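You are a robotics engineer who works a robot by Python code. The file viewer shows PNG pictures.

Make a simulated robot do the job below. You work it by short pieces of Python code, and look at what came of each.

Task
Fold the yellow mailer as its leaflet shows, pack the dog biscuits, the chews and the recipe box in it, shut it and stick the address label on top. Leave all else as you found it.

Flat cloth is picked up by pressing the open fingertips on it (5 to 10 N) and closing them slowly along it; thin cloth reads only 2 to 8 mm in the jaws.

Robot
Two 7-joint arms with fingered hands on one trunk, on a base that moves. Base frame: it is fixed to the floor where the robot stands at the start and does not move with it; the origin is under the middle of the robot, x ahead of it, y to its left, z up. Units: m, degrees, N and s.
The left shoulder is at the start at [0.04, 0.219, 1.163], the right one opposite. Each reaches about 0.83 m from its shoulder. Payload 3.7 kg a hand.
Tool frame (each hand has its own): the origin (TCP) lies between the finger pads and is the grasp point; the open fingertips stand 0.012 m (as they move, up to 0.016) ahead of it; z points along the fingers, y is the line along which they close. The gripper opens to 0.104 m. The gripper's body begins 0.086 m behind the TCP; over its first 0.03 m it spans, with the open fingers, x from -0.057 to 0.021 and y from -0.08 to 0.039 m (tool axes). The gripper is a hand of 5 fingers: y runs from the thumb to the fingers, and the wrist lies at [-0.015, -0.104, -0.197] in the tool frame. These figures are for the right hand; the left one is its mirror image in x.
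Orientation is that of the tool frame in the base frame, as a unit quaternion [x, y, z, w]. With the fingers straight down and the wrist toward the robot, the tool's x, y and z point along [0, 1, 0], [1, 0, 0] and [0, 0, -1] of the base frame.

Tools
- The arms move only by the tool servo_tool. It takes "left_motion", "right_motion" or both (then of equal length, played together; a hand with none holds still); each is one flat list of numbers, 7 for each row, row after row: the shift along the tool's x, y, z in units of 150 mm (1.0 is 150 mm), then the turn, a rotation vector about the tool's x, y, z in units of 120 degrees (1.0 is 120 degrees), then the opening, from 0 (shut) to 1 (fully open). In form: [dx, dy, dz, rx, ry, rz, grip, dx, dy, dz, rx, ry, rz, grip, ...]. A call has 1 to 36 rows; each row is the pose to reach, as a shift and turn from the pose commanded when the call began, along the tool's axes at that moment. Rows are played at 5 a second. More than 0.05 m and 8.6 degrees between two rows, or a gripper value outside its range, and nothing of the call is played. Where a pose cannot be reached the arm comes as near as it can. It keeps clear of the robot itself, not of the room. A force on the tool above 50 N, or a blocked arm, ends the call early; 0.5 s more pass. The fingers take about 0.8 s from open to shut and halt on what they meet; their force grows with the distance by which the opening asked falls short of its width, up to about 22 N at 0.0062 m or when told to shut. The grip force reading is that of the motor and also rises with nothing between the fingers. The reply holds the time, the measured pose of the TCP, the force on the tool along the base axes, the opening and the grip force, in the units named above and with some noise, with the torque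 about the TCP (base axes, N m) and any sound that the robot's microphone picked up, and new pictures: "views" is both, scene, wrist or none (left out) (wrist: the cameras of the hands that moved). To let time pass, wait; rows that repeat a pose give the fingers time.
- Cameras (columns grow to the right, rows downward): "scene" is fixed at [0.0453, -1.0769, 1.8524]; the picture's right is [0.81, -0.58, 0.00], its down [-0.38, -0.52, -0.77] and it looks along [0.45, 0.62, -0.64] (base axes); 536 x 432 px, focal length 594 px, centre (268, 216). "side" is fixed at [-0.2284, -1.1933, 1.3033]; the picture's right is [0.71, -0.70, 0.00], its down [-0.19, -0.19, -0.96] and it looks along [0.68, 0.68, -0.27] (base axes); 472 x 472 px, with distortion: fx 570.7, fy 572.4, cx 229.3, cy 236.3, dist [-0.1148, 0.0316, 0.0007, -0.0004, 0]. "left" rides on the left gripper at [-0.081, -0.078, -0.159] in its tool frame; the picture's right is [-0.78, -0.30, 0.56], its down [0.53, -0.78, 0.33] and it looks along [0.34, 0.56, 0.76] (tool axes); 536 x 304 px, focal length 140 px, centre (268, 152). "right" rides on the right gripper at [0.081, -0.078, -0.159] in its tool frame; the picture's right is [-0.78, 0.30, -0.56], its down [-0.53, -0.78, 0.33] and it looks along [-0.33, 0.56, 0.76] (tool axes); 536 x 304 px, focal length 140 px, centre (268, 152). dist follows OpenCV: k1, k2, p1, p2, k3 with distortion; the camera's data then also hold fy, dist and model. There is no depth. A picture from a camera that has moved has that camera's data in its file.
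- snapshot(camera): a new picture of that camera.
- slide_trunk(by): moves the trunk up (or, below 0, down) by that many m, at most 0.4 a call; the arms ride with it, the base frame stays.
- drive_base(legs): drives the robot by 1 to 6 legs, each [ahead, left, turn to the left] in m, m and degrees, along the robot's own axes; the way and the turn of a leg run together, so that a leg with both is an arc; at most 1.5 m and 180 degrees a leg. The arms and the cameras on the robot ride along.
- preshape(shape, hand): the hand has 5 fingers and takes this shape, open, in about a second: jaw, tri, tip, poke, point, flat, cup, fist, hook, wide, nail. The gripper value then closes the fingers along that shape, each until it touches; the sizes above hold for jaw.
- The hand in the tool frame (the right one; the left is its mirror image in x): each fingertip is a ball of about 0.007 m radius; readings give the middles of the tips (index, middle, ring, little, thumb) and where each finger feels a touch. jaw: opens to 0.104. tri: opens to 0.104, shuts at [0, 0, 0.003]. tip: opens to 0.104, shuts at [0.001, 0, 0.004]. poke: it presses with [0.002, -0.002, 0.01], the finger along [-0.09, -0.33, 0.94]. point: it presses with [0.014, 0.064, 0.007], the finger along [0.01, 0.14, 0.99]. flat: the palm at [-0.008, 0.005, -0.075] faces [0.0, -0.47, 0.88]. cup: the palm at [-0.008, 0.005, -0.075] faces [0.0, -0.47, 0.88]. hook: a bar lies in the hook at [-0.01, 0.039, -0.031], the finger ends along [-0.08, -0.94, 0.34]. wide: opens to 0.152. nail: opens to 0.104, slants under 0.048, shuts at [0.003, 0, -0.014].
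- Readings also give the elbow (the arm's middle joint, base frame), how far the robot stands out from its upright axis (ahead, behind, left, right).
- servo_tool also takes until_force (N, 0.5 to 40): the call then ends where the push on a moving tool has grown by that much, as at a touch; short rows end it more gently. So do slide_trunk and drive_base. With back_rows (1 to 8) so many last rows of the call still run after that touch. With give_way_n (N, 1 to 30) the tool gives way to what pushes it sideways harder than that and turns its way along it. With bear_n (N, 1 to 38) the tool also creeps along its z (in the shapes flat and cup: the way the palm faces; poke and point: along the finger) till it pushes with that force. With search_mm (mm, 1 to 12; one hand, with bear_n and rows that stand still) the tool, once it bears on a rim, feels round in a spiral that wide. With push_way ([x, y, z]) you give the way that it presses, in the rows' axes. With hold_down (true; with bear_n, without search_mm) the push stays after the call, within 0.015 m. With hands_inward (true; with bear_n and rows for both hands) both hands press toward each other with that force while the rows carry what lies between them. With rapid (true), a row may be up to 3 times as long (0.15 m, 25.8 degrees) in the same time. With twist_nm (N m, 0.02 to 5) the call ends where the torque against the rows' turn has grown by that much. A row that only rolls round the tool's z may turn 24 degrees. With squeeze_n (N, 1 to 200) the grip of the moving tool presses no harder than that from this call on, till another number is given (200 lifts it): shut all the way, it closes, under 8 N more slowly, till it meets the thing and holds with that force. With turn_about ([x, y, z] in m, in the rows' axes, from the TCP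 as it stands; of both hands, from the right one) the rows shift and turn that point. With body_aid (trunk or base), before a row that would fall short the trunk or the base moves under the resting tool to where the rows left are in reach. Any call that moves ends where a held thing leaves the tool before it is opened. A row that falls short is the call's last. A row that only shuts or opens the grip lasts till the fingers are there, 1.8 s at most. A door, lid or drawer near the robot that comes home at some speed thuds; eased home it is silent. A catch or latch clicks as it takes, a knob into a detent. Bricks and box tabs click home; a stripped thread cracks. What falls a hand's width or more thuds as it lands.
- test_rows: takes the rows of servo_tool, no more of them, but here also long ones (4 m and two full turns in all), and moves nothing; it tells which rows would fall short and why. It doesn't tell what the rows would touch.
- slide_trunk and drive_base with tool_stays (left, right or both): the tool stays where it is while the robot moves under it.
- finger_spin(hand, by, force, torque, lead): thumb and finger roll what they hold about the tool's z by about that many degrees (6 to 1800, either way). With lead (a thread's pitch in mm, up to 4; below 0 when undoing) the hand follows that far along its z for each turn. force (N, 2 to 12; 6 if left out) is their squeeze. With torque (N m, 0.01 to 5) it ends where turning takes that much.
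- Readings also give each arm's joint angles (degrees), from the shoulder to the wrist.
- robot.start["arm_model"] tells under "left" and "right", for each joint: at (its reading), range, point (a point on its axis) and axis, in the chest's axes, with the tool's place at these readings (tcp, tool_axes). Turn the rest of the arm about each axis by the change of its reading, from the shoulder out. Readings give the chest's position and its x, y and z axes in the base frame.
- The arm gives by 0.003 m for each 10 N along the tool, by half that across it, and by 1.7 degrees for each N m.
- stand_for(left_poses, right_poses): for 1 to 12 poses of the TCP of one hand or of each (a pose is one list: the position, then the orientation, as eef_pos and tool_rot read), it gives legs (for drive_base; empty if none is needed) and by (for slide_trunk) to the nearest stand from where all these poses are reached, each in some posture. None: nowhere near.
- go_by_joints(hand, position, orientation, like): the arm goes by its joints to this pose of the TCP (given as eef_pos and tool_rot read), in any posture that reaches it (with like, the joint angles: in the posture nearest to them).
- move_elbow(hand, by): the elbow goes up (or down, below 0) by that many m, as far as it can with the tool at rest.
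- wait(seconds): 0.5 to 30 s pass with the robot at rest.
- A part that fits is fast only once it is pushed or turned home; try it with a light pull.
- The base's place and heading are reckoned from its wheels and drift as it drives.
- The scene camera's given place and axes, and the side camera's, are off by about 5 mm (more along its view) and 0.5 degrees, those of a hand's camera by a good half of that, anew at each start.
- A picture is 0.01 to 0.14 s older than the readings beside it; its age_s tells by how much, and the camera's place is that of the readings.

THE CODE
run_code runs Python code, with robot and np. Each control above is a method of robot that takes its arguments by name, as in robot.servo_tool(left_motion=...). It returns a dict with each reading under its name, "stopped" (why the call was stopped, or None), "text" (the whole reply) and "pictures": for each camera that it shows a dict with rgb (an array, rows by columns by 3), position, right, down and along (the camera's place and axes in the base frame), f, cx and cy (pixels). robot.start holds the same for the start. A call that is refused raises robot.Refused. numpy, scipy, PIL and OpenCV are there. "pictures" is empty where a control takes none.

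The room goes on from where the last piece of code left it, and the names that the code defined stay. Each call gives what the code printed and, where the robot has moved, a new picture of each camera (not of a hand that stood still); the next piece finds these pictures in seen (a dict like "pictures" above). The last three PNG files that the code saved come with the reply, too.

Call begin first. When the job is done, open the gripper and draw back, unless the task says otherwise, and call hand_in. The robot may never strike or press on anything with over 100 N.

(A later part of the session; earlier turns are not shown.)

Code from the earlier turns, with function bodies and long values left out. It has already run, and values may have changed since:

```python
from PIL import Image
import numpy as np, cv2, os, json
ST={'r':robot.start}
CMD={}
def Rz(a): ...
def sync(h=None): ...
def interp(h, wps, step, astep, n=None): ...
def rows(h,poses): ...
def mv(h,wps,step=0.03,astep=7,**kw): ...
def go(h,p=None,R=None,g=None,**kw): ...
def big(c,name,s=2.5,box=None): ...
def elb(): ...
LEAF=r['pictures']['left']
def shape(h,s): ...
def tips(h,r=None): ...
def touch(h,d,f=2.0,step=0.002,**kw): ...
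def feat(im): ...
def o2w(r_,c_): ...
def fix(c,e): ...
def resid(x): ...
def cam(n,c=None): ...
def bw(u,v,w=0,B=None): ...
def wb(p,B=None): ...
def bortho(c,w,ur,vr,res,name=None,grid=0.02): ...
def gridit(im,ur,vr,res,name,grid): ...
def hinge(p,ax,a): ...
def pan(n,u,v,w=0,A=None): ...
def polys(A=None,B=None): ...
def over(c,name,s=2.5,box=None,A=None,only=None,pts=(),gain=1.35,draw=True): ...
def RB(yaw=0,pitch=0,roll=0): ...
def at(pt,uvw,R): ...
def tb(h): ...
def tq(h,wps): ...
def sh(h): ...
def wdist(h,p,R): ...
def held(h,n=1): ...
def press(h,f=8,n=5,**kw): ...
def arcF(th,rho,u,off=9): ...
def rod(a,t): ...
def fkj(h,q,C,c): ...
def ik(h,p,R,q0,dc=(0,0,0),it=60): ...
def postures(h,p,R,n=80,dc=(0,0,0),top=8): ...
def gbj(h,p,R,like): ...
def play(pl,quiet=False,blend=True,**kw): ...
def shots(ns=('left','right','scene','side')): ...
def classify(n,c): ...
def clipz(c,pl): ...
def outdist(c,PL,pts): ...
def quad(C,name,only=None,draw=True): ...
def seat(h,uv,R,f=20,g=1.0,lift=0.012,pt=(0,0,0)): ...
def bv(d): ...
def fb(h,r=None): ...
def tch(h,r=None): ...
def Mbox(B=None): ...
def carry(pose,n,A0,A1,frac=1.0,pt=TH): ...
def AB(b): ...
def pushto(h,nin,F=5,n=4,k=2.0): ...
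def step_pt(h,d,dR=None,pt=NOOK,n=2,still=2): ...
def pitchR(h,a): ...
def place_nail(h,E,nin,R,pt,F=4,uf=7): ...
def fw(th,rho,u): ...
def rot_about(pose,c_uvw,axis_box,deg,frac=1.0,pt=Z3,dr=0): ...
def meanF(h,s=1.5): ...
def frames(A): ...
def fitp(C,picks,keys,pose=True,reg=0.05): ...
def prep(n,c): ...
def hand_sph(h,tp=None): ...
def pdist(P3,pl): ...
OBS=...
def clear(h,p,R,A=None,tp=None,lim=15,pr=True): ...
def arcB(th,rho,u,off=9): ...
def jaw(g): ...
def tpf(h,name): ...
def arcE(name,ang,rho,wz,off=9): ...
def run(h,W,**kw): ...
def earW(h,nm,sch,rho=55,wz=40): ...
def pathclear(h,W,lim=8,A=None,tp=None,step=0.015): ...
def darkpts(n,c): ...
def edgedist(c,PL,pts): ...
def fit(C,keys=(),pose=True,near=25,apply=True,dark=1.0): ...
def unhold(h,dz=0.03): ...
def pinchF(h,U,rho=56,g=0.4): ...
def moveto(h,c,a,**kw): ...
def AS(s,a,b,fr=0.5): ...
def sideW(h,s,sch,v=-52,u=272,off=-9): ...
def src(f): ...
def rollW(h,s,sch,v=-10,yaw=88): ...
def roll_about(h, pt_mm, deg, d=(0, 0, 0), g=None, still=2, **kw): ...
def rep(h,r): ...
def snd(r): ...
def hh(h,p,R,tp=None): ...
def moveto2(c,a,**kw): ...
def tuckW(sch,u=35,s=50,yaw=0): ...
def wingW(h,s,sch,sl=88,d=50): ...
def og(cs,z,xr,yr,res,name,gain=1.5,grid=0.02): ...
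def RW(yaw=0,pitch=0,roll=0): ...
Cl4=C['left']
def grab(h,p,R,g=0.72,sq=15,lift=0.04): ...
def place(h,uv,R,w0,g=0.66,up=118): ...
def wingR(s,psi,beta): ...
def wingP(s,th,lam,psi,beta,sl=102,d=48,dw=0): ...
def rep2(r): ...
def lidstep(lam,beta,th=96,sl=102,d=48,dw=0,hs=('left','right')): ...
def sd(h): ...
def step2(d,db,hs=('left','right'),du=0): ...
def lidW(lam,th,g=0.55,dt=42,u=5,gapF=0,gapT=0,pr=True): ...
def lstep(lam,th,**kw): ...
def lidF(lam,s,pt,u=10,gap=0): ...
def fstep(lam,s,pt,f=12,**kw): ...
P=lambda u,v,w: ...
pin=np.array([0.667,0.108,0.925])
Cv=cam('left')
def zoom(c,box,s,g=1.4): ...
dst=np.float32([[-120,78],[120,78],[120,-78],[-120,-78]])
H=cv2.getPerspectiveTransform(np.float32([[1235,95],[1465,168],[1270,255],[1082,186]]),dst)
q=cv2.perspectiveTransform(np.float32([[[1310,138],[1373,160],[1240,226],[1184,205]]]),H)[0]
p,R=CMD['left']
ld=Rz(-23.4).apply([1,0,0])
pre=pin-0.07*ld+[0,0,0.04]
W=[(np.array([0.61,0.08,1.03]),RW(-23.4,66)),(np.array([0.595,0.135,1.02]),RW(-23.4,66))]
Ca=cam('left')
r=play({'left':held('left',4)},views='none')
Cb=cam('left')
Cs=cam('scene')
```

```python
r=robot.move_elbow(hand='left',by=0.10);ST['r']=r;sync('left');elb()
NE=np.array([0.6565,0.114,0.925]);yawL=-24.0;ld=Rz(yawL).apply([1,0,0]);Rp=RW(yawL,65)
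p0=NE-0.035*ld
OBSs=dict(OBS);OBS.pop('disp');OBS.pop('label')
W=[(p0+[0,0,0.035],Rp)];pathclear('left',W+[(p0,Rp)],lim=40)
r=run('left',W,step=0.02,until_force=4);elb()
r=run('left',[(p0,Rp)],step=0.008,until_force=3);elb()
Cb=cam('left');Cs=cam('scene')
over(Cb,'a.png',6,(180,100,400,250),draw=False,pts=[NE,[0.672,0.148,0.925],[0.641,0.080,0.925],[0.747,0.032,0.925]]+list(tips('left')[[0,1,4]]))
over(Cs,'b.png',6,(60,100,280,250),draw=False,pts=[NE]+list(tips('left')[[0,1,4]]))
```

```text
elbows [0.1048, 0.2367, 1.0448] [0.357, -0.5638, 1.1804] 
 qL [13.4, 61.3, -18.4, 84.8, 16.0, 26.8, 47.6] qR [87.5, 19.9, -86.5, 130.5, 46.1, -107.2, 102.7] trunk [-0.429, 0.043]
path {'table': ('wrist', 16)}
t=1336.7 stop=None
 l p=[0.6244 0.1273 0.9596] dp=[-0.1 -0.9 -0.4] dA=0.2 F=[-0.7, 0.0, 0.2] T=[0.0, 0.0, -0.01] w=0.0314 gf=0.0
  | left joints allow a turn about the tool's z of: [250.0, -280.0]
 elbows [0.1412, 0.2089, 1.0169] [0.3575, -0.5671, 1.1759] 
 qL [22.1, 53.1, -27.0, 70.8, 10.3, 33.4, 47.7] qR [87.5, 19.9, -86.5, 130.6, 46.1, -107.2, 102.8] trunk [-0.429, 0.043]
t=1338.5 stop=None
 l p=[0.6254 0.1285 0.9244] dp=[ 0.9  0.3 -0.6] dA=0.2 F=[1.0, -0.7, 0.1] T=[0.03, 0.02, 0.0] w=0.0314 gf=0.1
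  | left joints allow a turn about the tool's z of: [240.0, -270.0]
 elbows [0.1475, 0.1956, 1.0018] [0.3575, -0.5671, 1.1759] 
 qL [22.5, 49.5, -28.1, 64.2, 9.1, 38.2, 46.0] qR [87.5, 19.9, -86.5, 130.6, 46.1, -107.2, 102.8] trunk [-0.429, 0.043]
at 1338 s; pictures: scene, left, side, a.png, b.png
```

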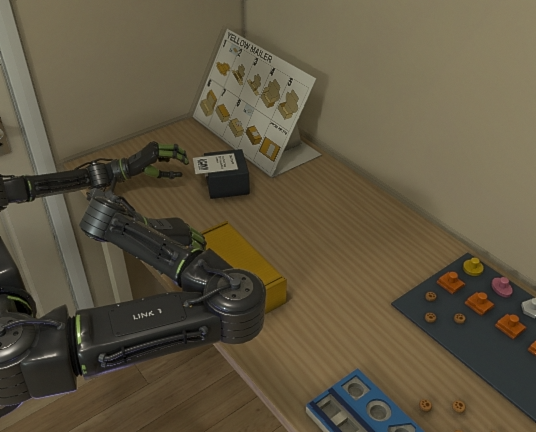

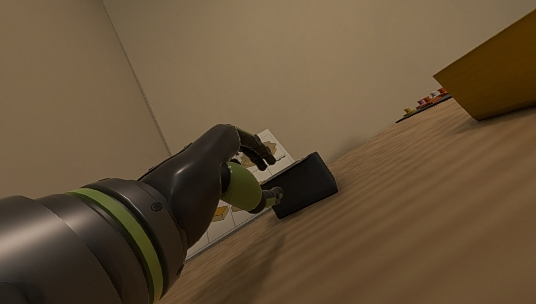

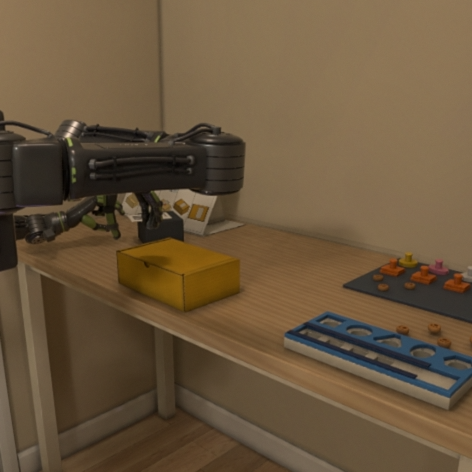

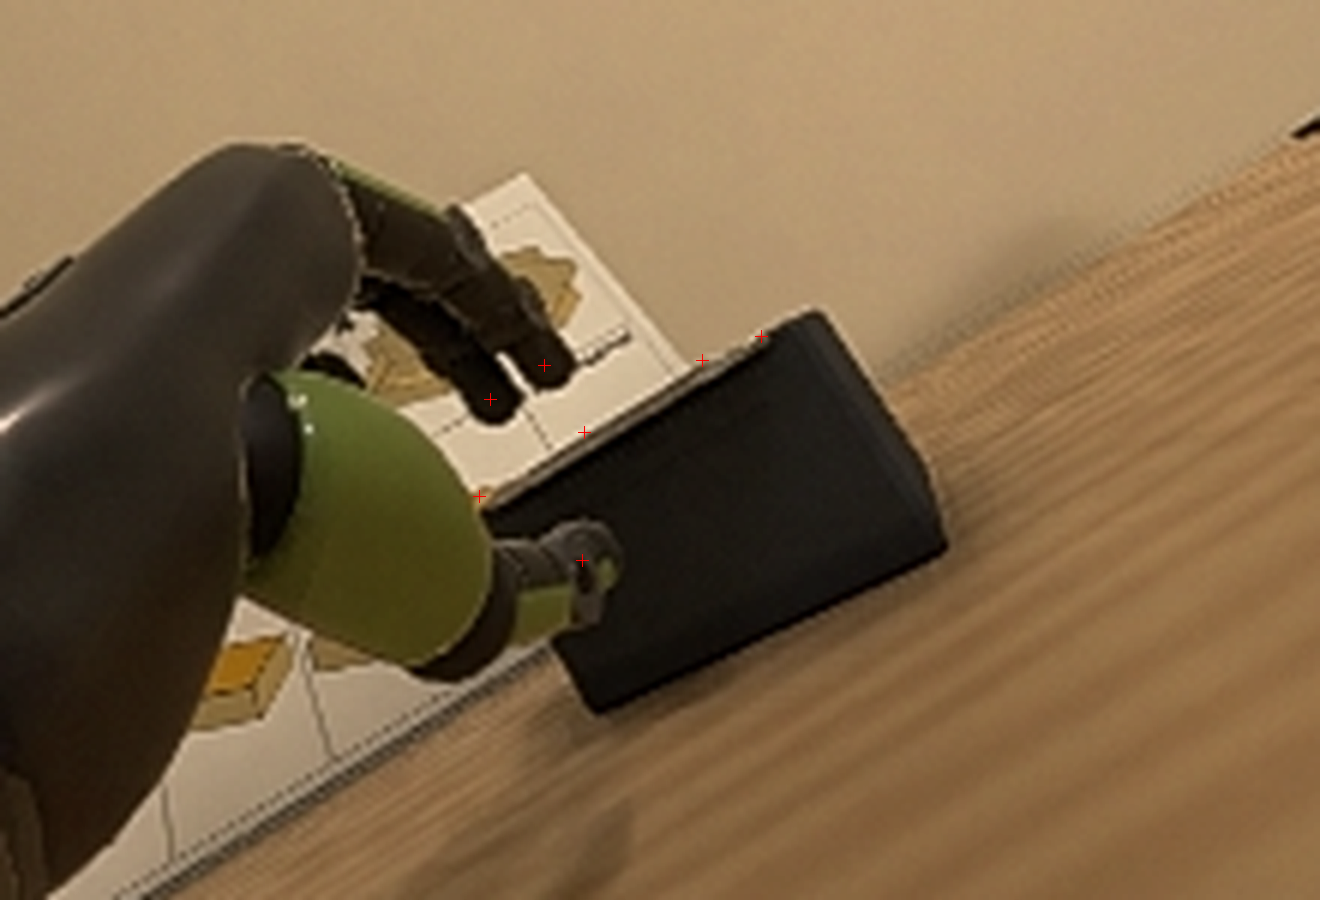

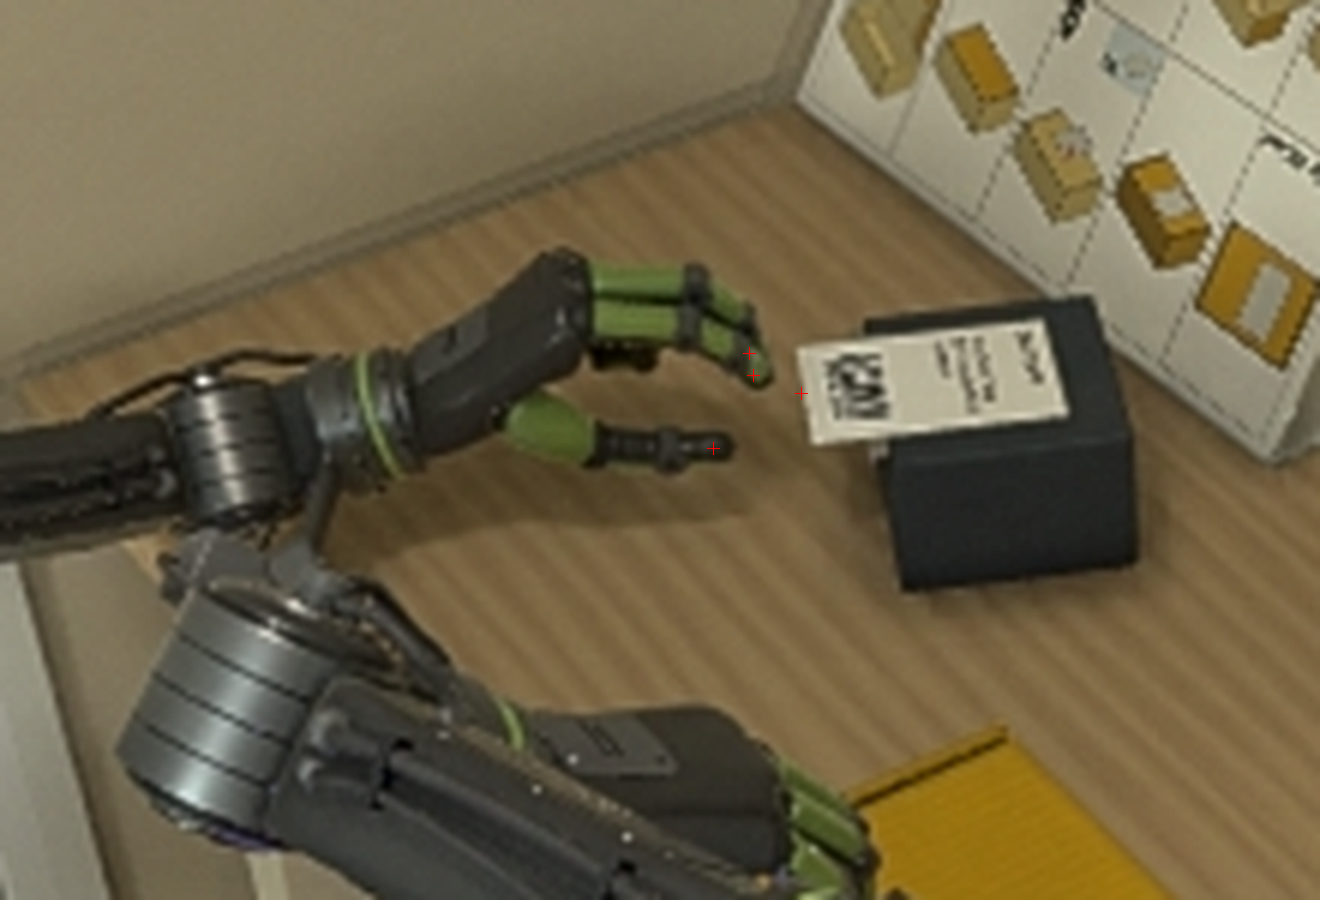

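```python
p1=NE+0.009*ld+[0,0,-0.0005]
r=run('left',[(p1,Rp)],step=0.004,until_force=2.5);print(np.round(tips('left')[[0,1,4]],4),tch('left'))
Cb=cam('left');Cs=cam('scene')
over(Cb,'a.png',6,(180,100,400,250),draw=False,pts=[NE,[0.672,0.148,0.925],[0.641,0.080,0.925],[0.747,0.032,0.925]]+list(tips('left')[[0,1,4]]))
over(Cs,'b.png',6,(60,100,280,250),draw=False,pts=[NE]+list(tips('left')[[0,1,4]]))
```

```text
t=1341.1 stop=None
 l p=[0.6635 0.1107 0.9251] dp=[-1.2  0.4  0.6] dA=0.3 F=[0.3, 0.4, 0.0] T=[0.03, 0.03, 0.02] w=0.0314 gf=0.1
  | left joints allow a turn about the tool's z of: [60.0, -260.0]
[[0.6725 0.0978 0.944 ]
 [0.6796 0.1133 0.9441]
 [0.656  0.1132 0.9014]] -
at 1341 s; pictures: scene, left, side, a.png, b.png
```

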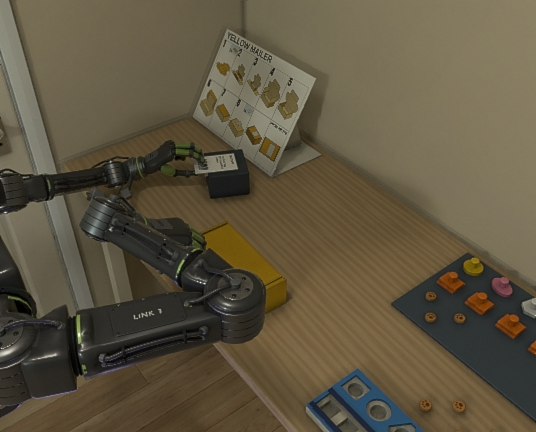

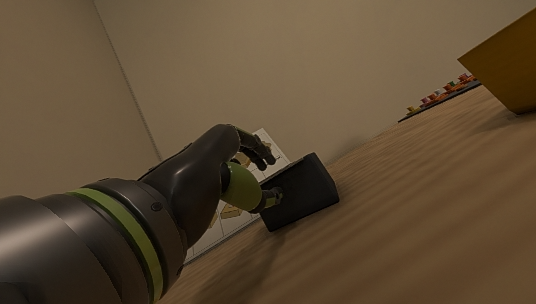

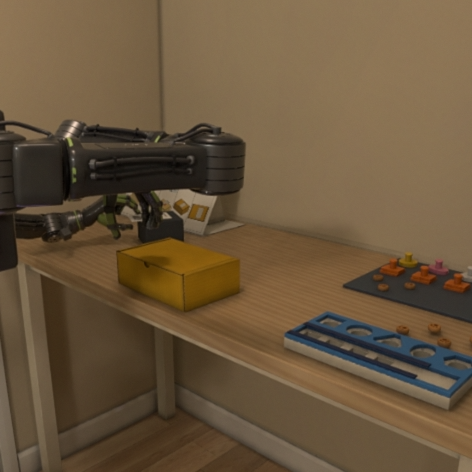

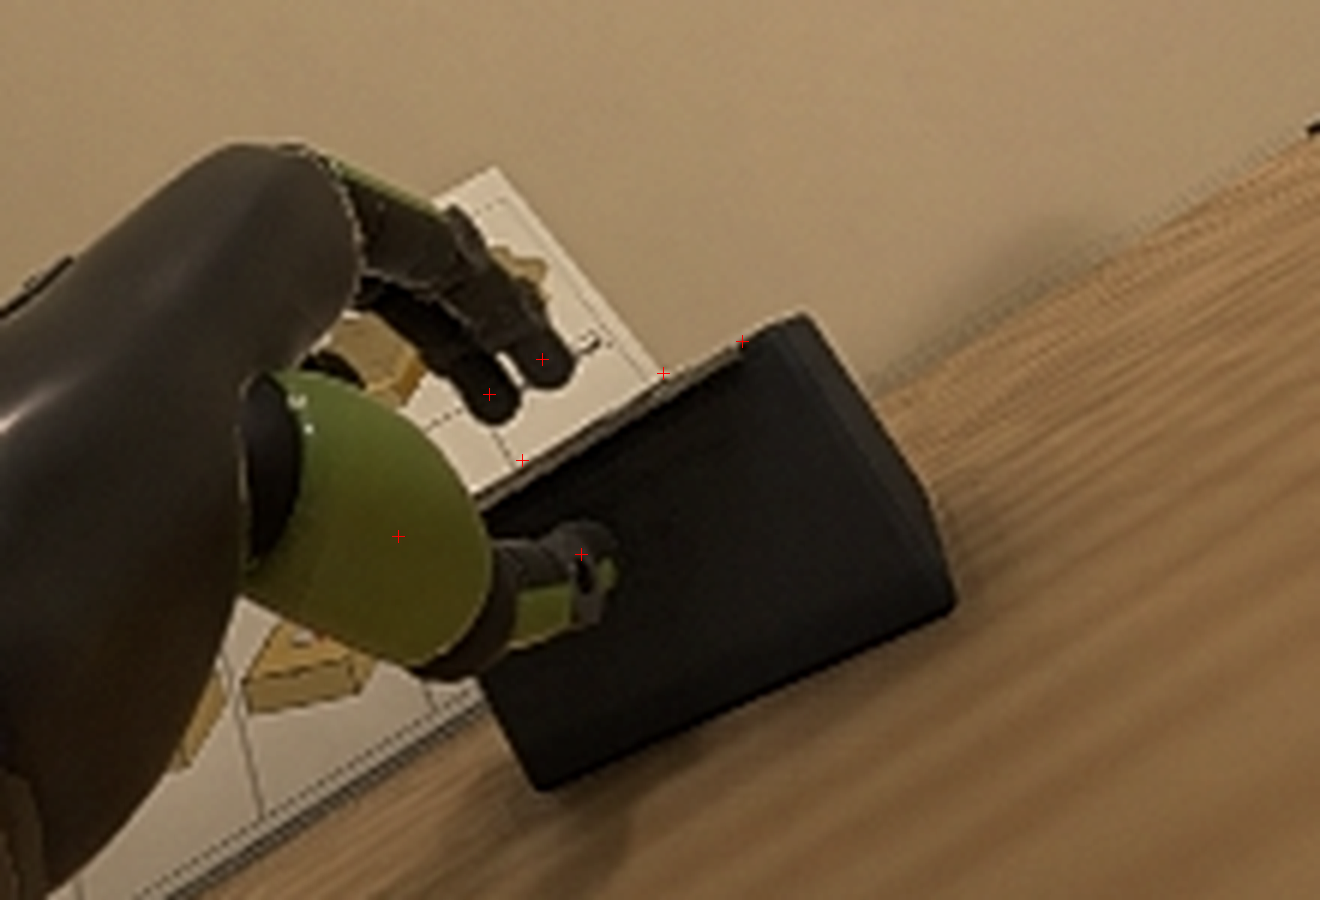

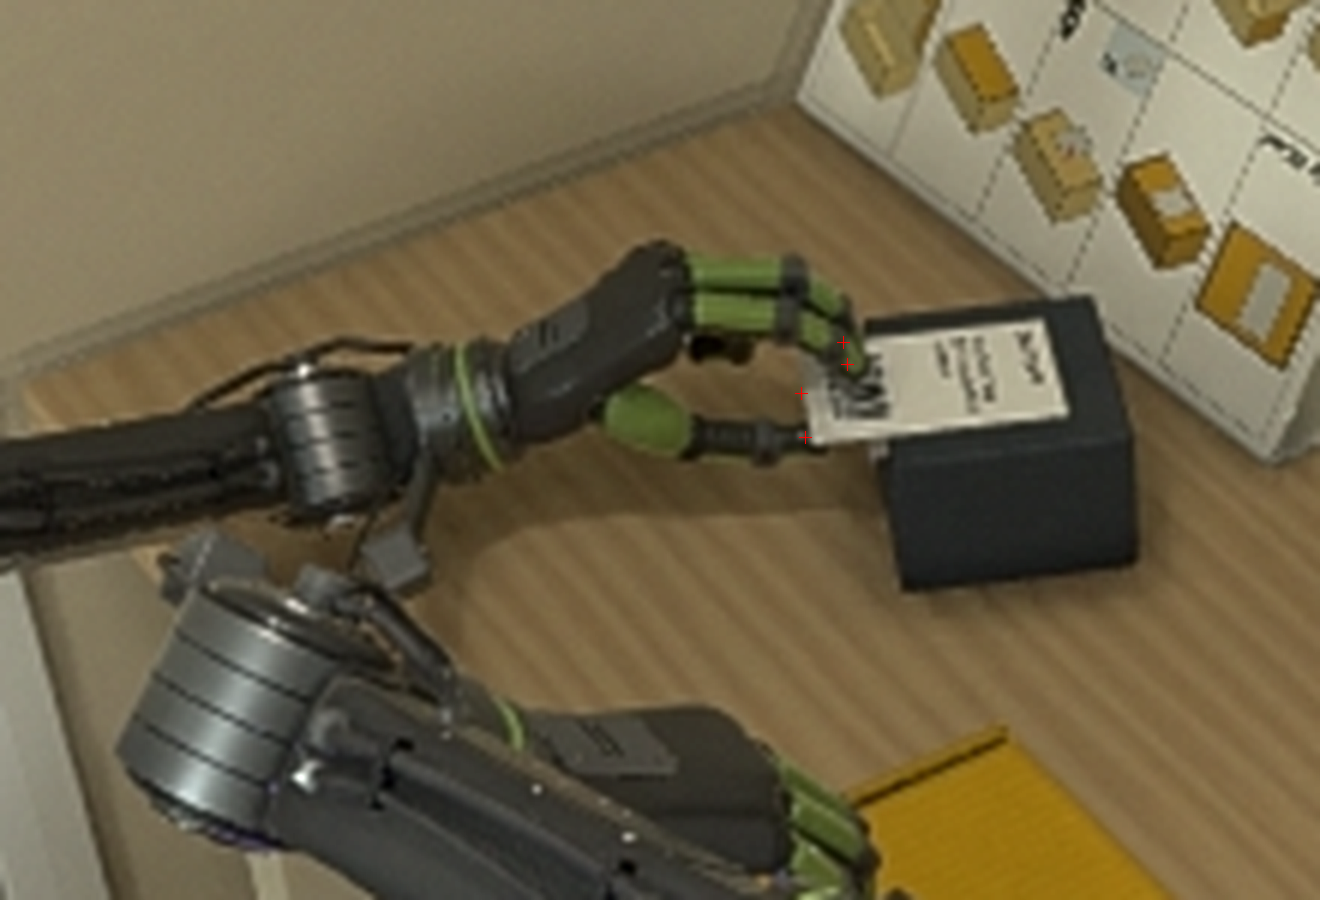

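```python
p1=NE+0.0115*ld+[0,0,0.001]
r=run('left',[(p1,Rp,0.14)],step=0.004,until_force=2.5,quiet=True);r=play({'left':held('left',3)},views='none',quiet=True);print(np.round(tips('left')[[0,1,4]],4),tch('left'),r['left_contact_force'],r['left_gripper_width'])
p,R=CMD['left']
r=play({'left':[(p,R,g) for g in (0.1,0.06,0.03,0,0,0,0)]},views='none',squeeze_n=7);print(np.round(tips('left')[[0,1,4]],4),tch('left'),r['left_contact_force'],snd(r))
Cb=cam('left');Cs=cam('scene')
over(Cb,'a.png',6,(180,100,400,250),draw=False,pts=[])
over(Cs,'b.png',6,(60,100,280,250),draw=False,pts=[])
```

```text
[[0.6724 0.0981 0.9353]
 [0.6788 0.1133 0.9361]
 [0.6633 0.1104 0.91  ]] - [-0.8, -0.4, 0.5] 0.0159
t=1345.4 stop=None
 l p=[0.6667 0.1089 0.9253] dp=[-0.4 -0.1 -0.3] dA=0.0 F=[-0.1, -0.4, 0.7] T=[0.01, -0.02, 0.0] w=0.0079 gf=7.7
  | left_touch: [[-0.0081, 0.0046, 0.0048], [0.0084, 0.0035, 0.0067], -, -, [-0.0006, -0.0003, -0.0021]]
  | left joints allow a turn about the tool's z of: [60.0, -260.0]
[[0.6699 0.0998 0.9323]
 [0.6765 0.1151 0.9317]
 [0.6644 0.1092 0.9189]]  [[-0.0081, 0.0046, 0.0048], [0.0084, 0.0035, 0.0067], -, -, [-0.0006, -0.0003, -0.0021]] [-0.1, -0.4, 0.7] []
at 1345 s; pictures: scene, left, side, a.png, b.png
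```

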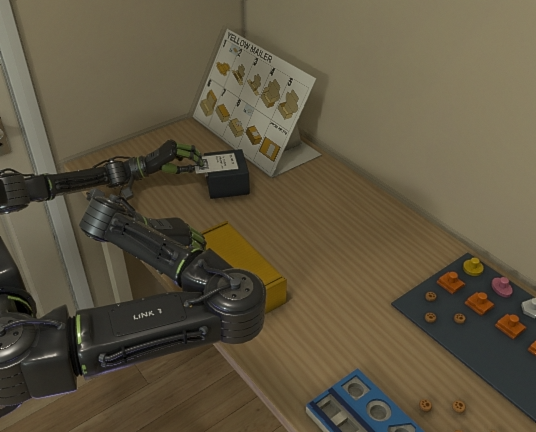

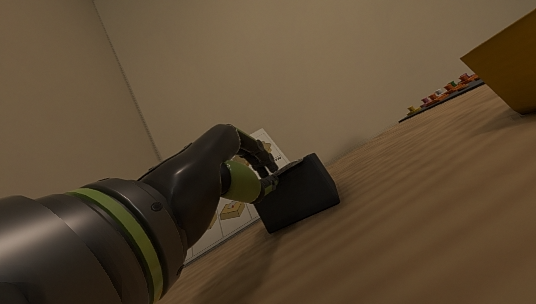

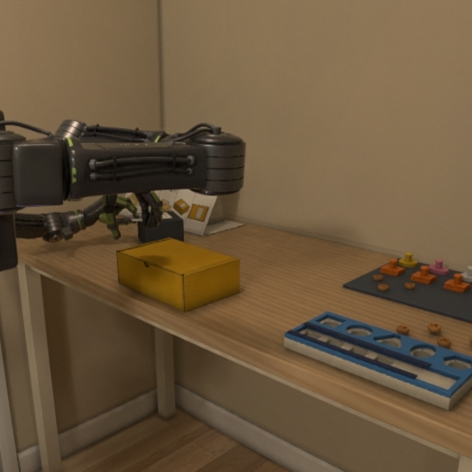

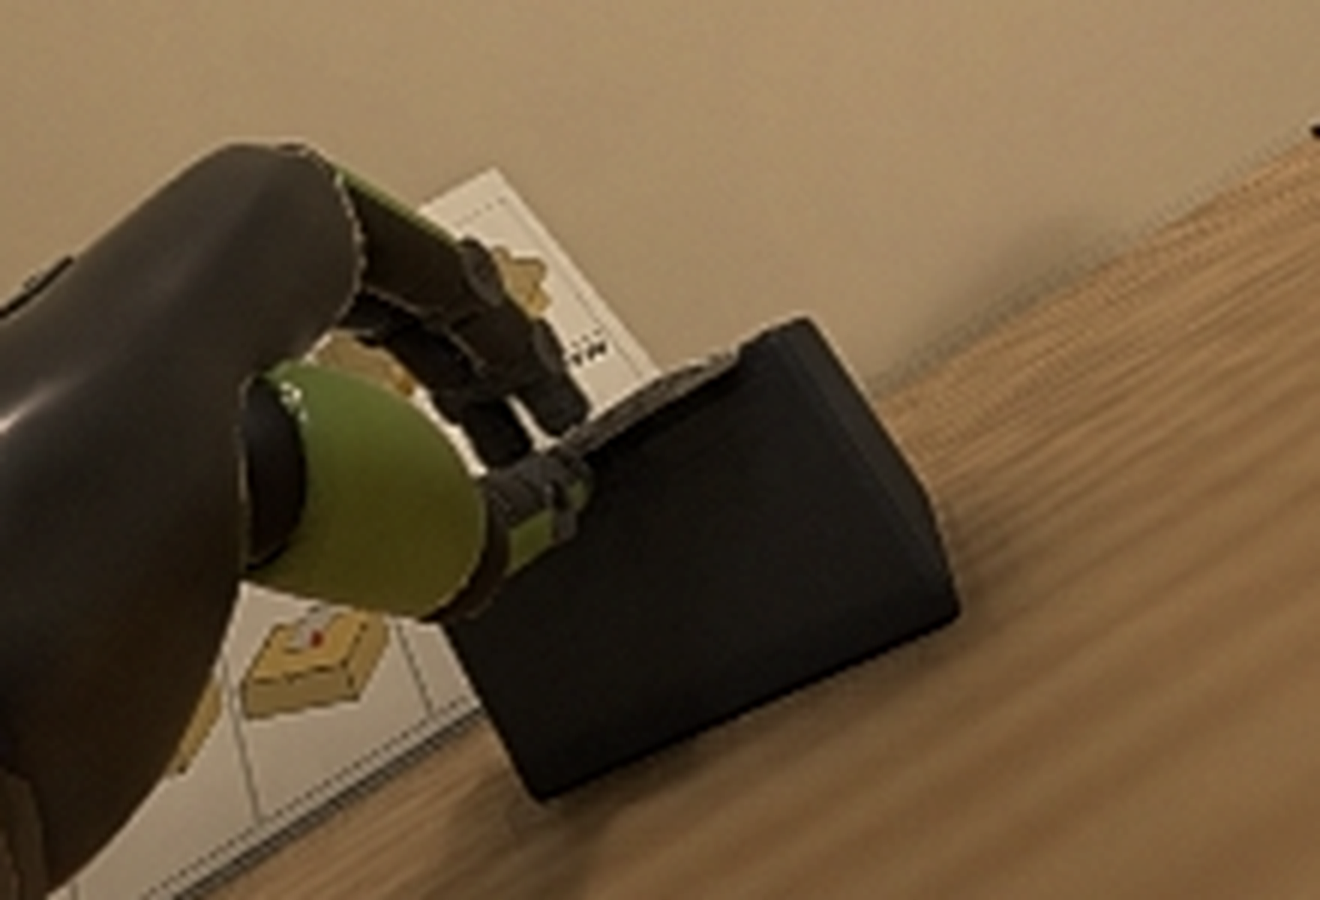

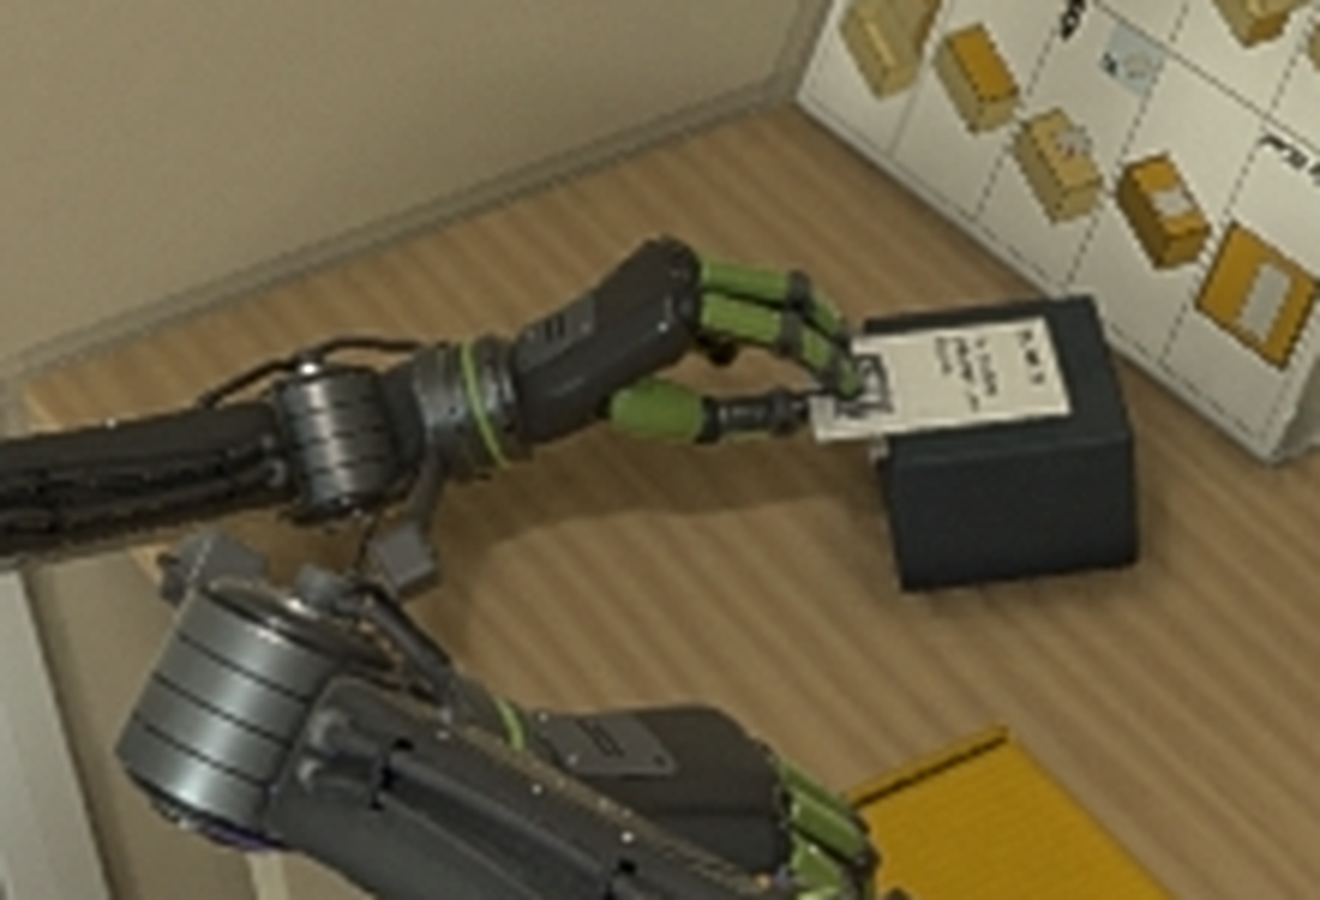

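```python
def lrep(r): print(r['stopped'],'w',r['left_gripper_width'],'gf',r['left_gripper_force'],'F',r['left_contact_force'],tch('left'),np.array(r['left_fingertips'])[[0,1,4]].tolist(),snd(r))
for dz in (0.004,0.008,0.01):
    p,R=CMD['left'];r=mv('left',[(p+[0,0,dz],R,0),(p+[0,0,dz],R,0),(p+[0,0,dz],R,0)],step=0.002,views='none',quiet=True,until_force=3);lrep(r)
    if r['stopped']:break
Cb=cam('left');Cs=cam('scene')
over(Cb,'a.png',6,(180,100,400,250),draw=False,pts=[])
over(Cs,'b.png',6,(60,100,280,250),draw=False,pts=[])
```

```text
None w 0.008 gf 6.9 F [0.5, 0.4, 0.0]  [[-0.0075, 0.0047, 0.0046], [0.0084, 0.0031, 0.0062], -, -, [-0.0017, -0.0001, -0.0013]] [[-0.007, 0.0091, 0.0031], [0.0097, 0.0085, 0.0031], [-0.0007, -0.0052, 0.0009]] []
None w 0.0061 gf 7.3 F [-0.8, -0.1, 0.0]  [[-0.0086, 0.0032, 0.0049], [0.0075, 0.0019, 0.0037], -, -, [-0.0007, 0.0008, -0.0008]] [[-0.007, 0.0091, 0.0031], [0.0097, 0.0085, 0.0031], [-0.0007, -0.0052, 0.0009]] []
None w 0.0066 gf 7.2 F [-0.3, 0.3, -0.5]  [[-0.0082, 0.0031, 0.0045], [0.0093, 0.002, 0.0041], -, -, [-0.0003, 0.002, 0.0005]] [[-0.007, 0.0091, 0.0031], [0.0087, 0.0069, 0.003], [-0.0007, -0.0052, 0.0009]] []
at 1350 s; pictures: scene, left, side, a.png, b.png
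```

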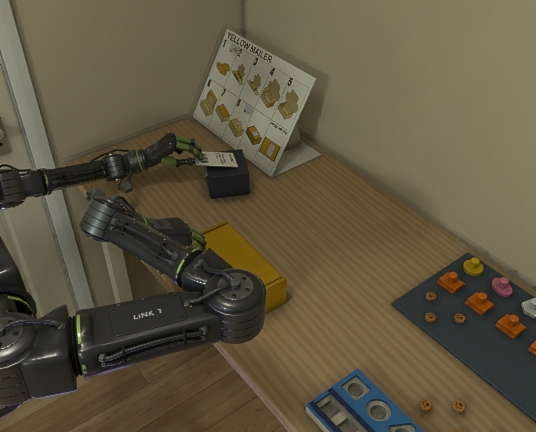

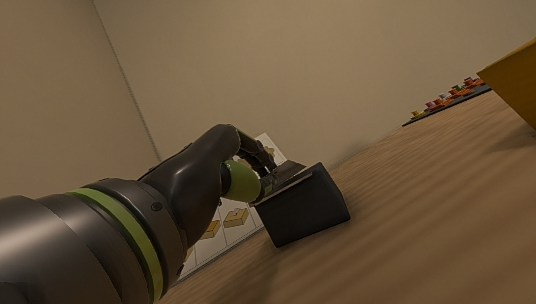

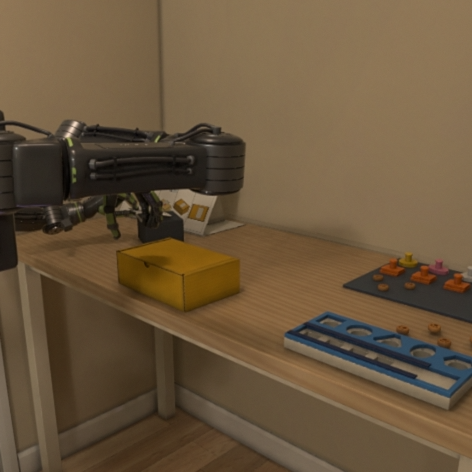

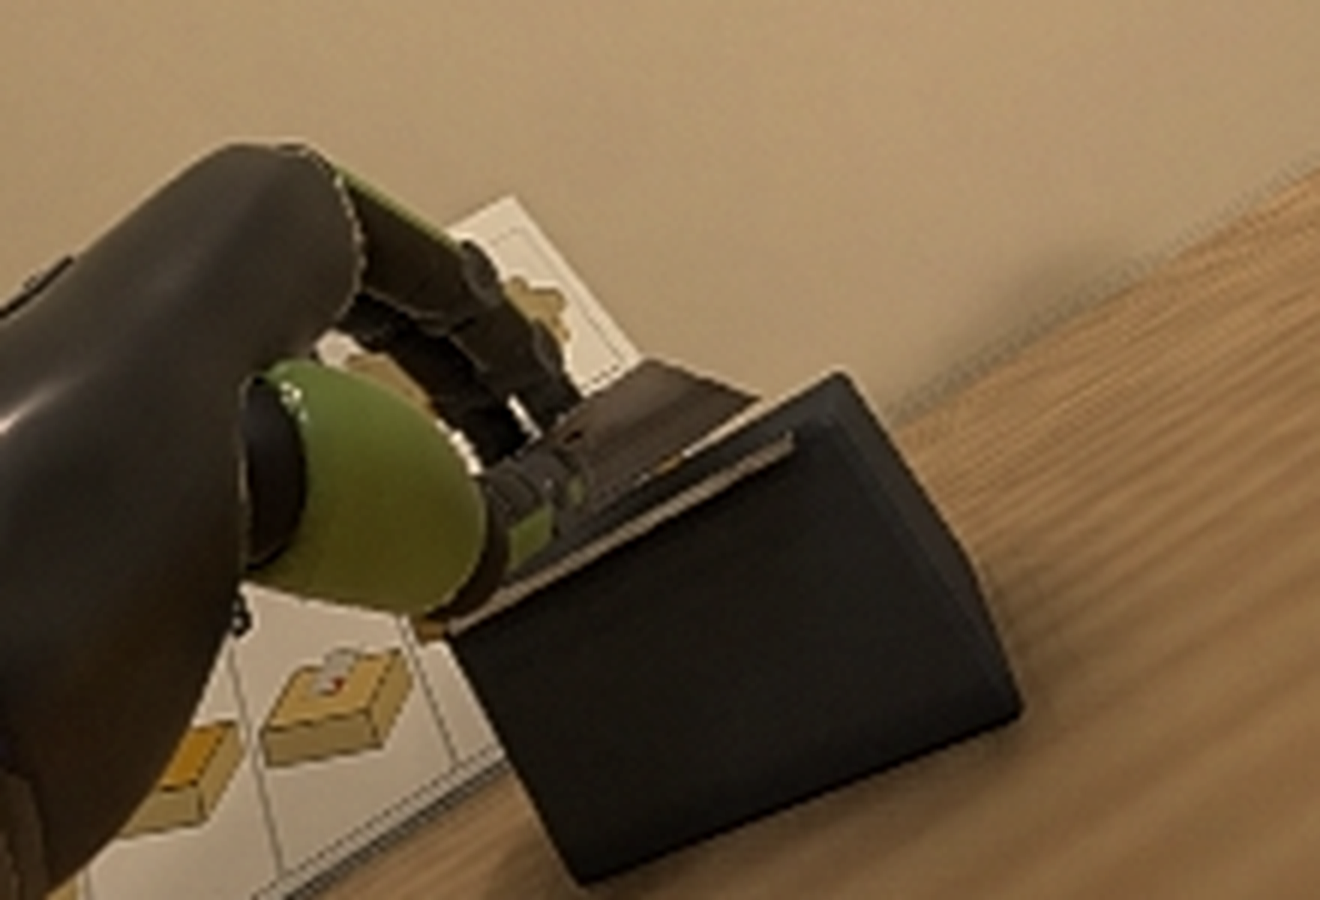

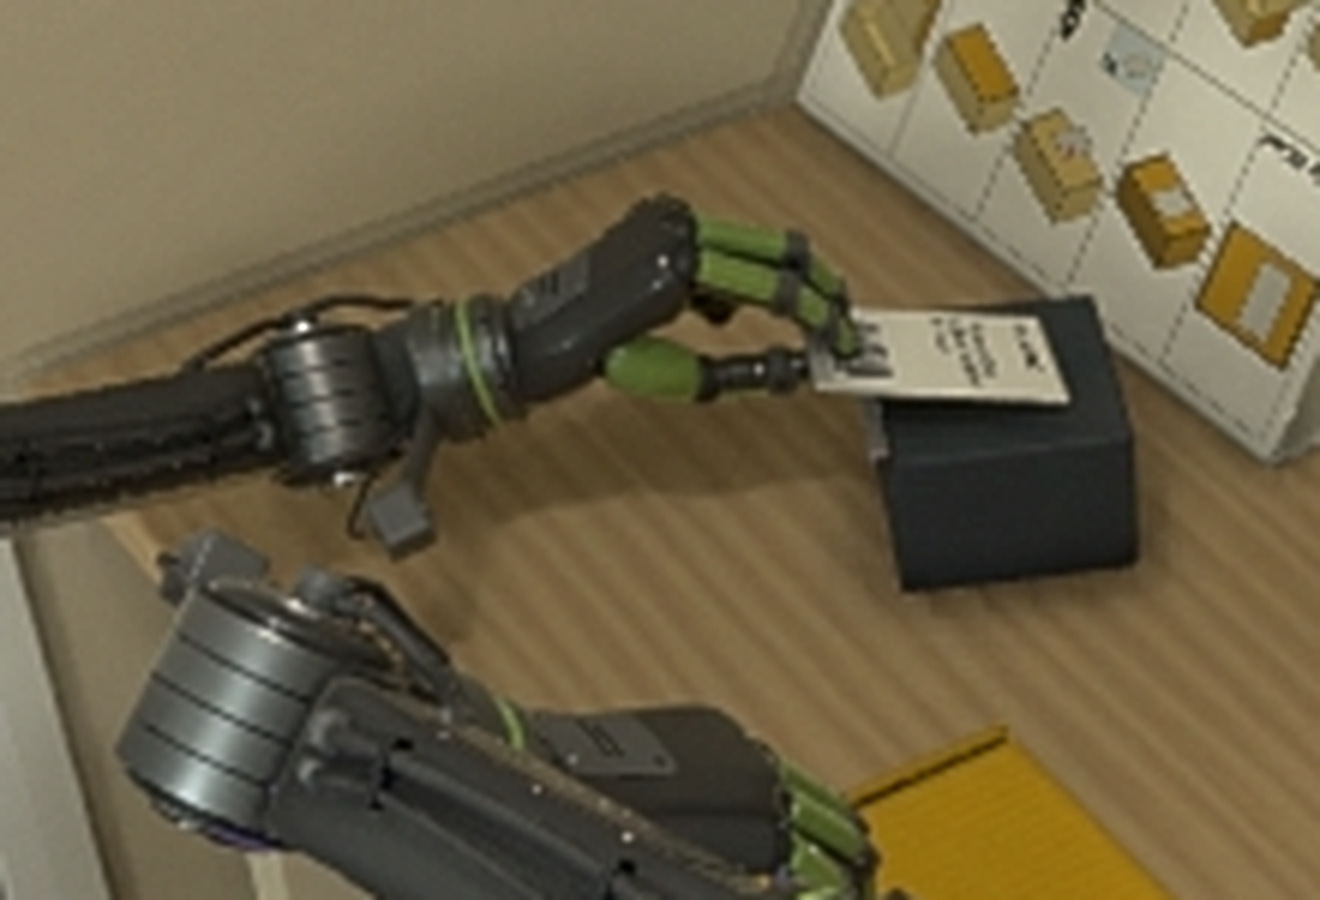

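```python
for dz in (0.01,0.01,0.01,0.012):
    p,R=CMD['left'];r=mv('left',[(p+[0,0,dz],R,0),(p+[0,0,dz],R,0),(p+[0,0,dz],R,0)],step=0.0025,views='none',quiet=True,until_force=3);lrep(r)
    if r['stopped']:break
Cb=cam('left');Cs=cam('scene')
over(Cb,'a.png',6,(180,100,400,250),draw=False,pts=[])
over(Cs,'b.png',6,(60,100,280,250),draw=False,pts=[])
```

```text
None w 0.0059 gf 7.2 F [0.1, 0.6, -0.3]  [[-0.008, 0.0028, 0.0039], [0.0088, 0.0009, 0.0025], -, -, [-0.0005, 0.0007, 0.0006]] [[-0.007, 0.0091, 0.0031], [0.0087, 0.007, 0.0023], [-0.0007, -0.0052, 0.0009]] []
None w 0.0056 gf 6.8 F [0.6, 0.6, -0.3]  [[-0.008, 0.0021, 0.0034], [0.0077, 0.0016, 0.0024], -, -, [-0.0002, 0.0011, 0.0007]] [[-0.007, 0.0091, 0.0031], [0.0087, 0.007, 0.0023], [-0.0007, -0.0052, 0.0009]] []
None w 0.0048 gf 6.5 F [0.3, -0.4, 0.0]  [[-0.0093, 0.0035, 0.0031], [0.0083, 0.001, 0.0017], -, -, [0.0, 0.0007, 0.0011]] [[-0.0078, 0.0076, 0.0034], [0.0088, 0.0066, 0.0029], [0.0007, -0.0038, 0.0014]] []
None w 0.0034 gf 7.5 F [0.2, 0.2, 0.0]  [[-0.0086, 0.003, 0.0033], [0.0082, 0.0009, 0.0013], -, -, [-0.0001, 0.0017, 0.0015]] [[-0.0078, 0.0076, 0.0034], [0.0088, 0.0066, 0.0029], [-0.0016, -0.0034, 0.0025]] []
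at 1356 s; pictures: scene, left, side, a.png, b.png
```

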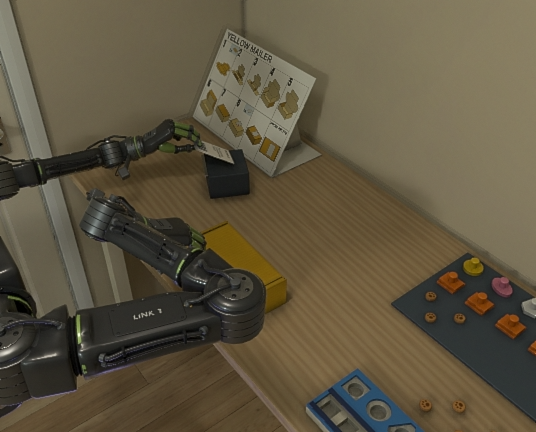

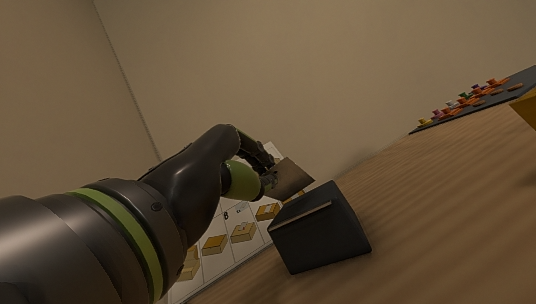

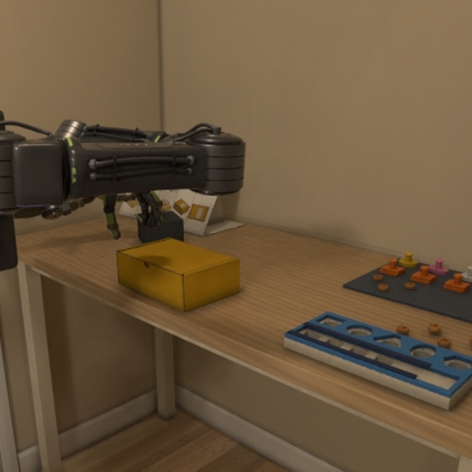

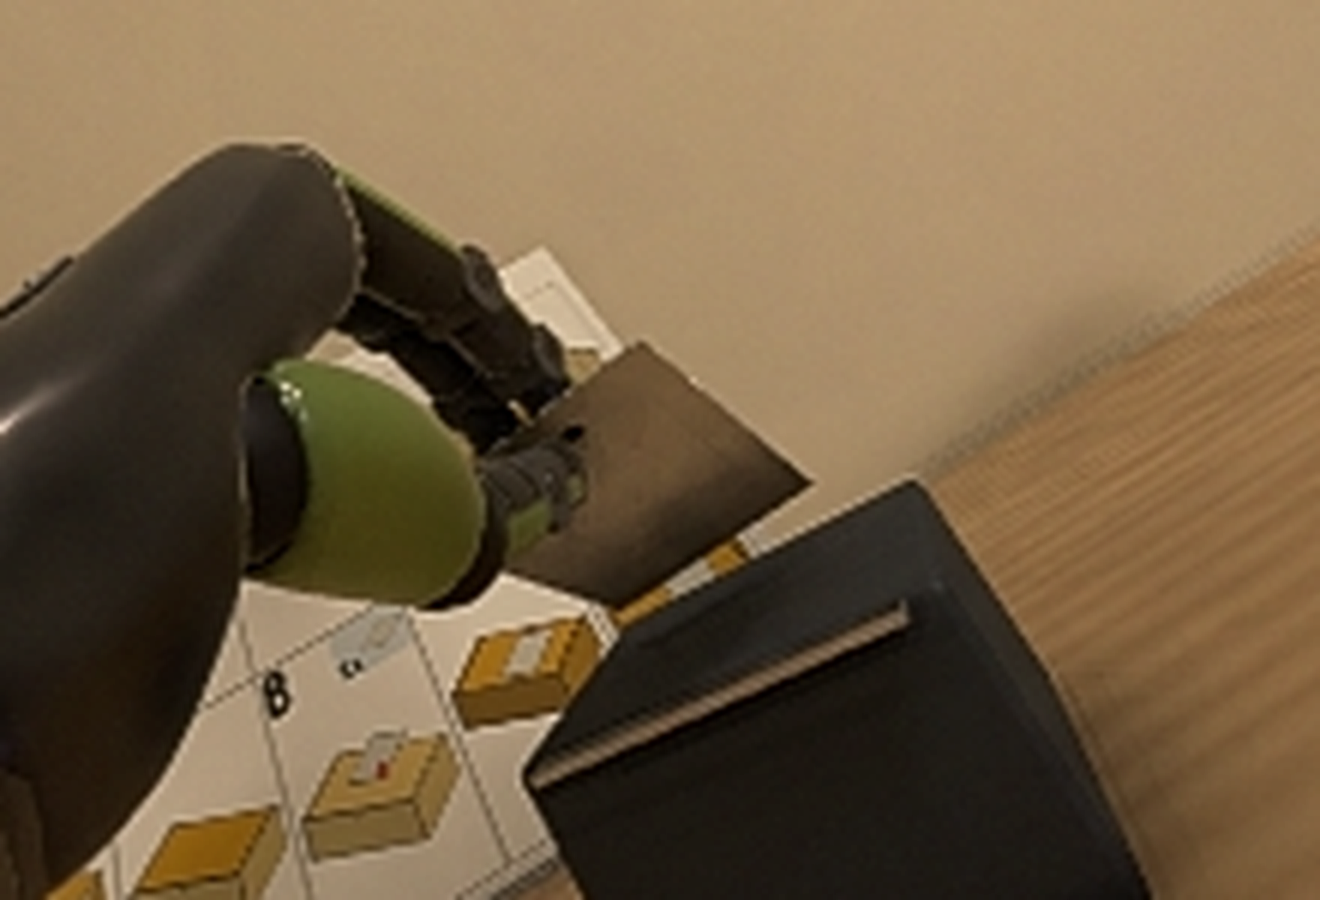

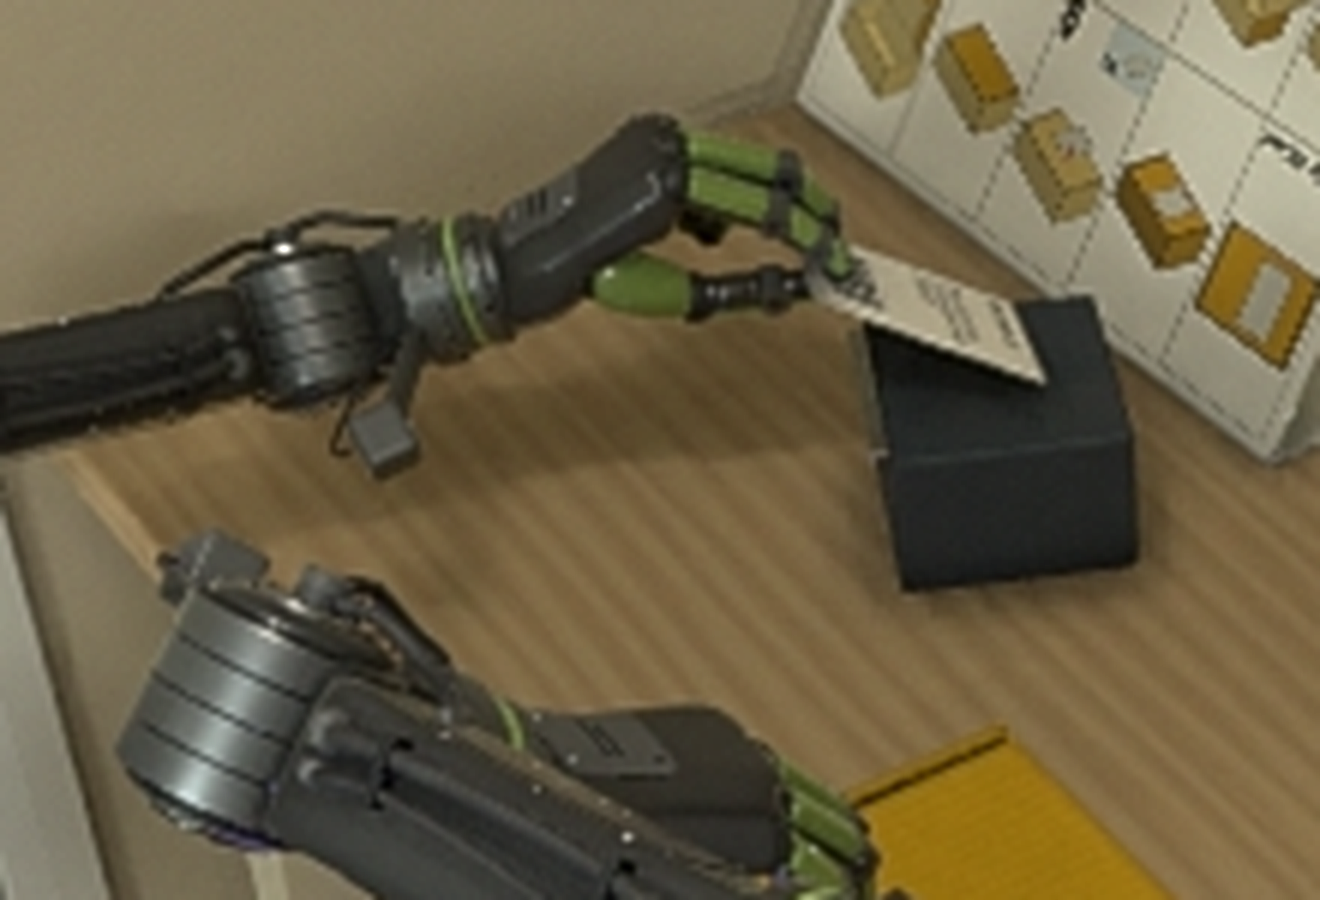

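```python
C0=Cb
p,R=CMD['left'];r=run('left',[(p+[0,0,0.005],RW(yawL,80),0)],astep=2.5,quiet=True);lrep(r)
C1=cam('left');r=robot.wait(seconds=4);ST['r']=r;lrep(r);C2=cam('left');Cs=cam('scene')
Image.fromarray(np.hstack([zoom(c,(240,140,330,220),6,1.5) for c in (C0,C1,C2)])).save('a.png')
over(Cs,'b.png',6,(60,100,280,250),draw=False,pts=[]);elb()
```

```text
None w 0.0035 gf 6.6 F [-1.0, 0.4, -0.6]  [[-0.0079, 0.003, 0.0038], [0.0078, 0.0013, 0.0014], -, -, [-0.0001, 0.0024, 0.0019]] [[-0.0078, 0.0076, 0.0034], [0.0088, 0.0066, 0.0029], [-0.0016, -0.0034, 0.0025]] []
None w 0.0004 gf 7.0 F [-0.2, -0.4, -0.5]  [[-0.0089, 0.0032, 0.0028], [0.008, 0.0009, 0.0028], -, -, [0.0002, 0.0011, 0.0029]] [[-0.0081, 0.0078, 0.0036], [0.0072, 0.006, 0.0029], [-0.0016, -0.0034, 0.0025]] []
 elbows [0.1929, 0.1615, 0.9899] [0.3596, -0.5676, 1.1781] 
 qL [31.6, 40.4, -24.8, 55.6, 9.0, 46.9, 42.9] qR [87.5, 19.8, -86.5, 130.6, 46.1, -107.3, 102.8] trunk [-0.429, 0.043]
at 1361 s; pictures: scene, left, side, a.png, b.png
```

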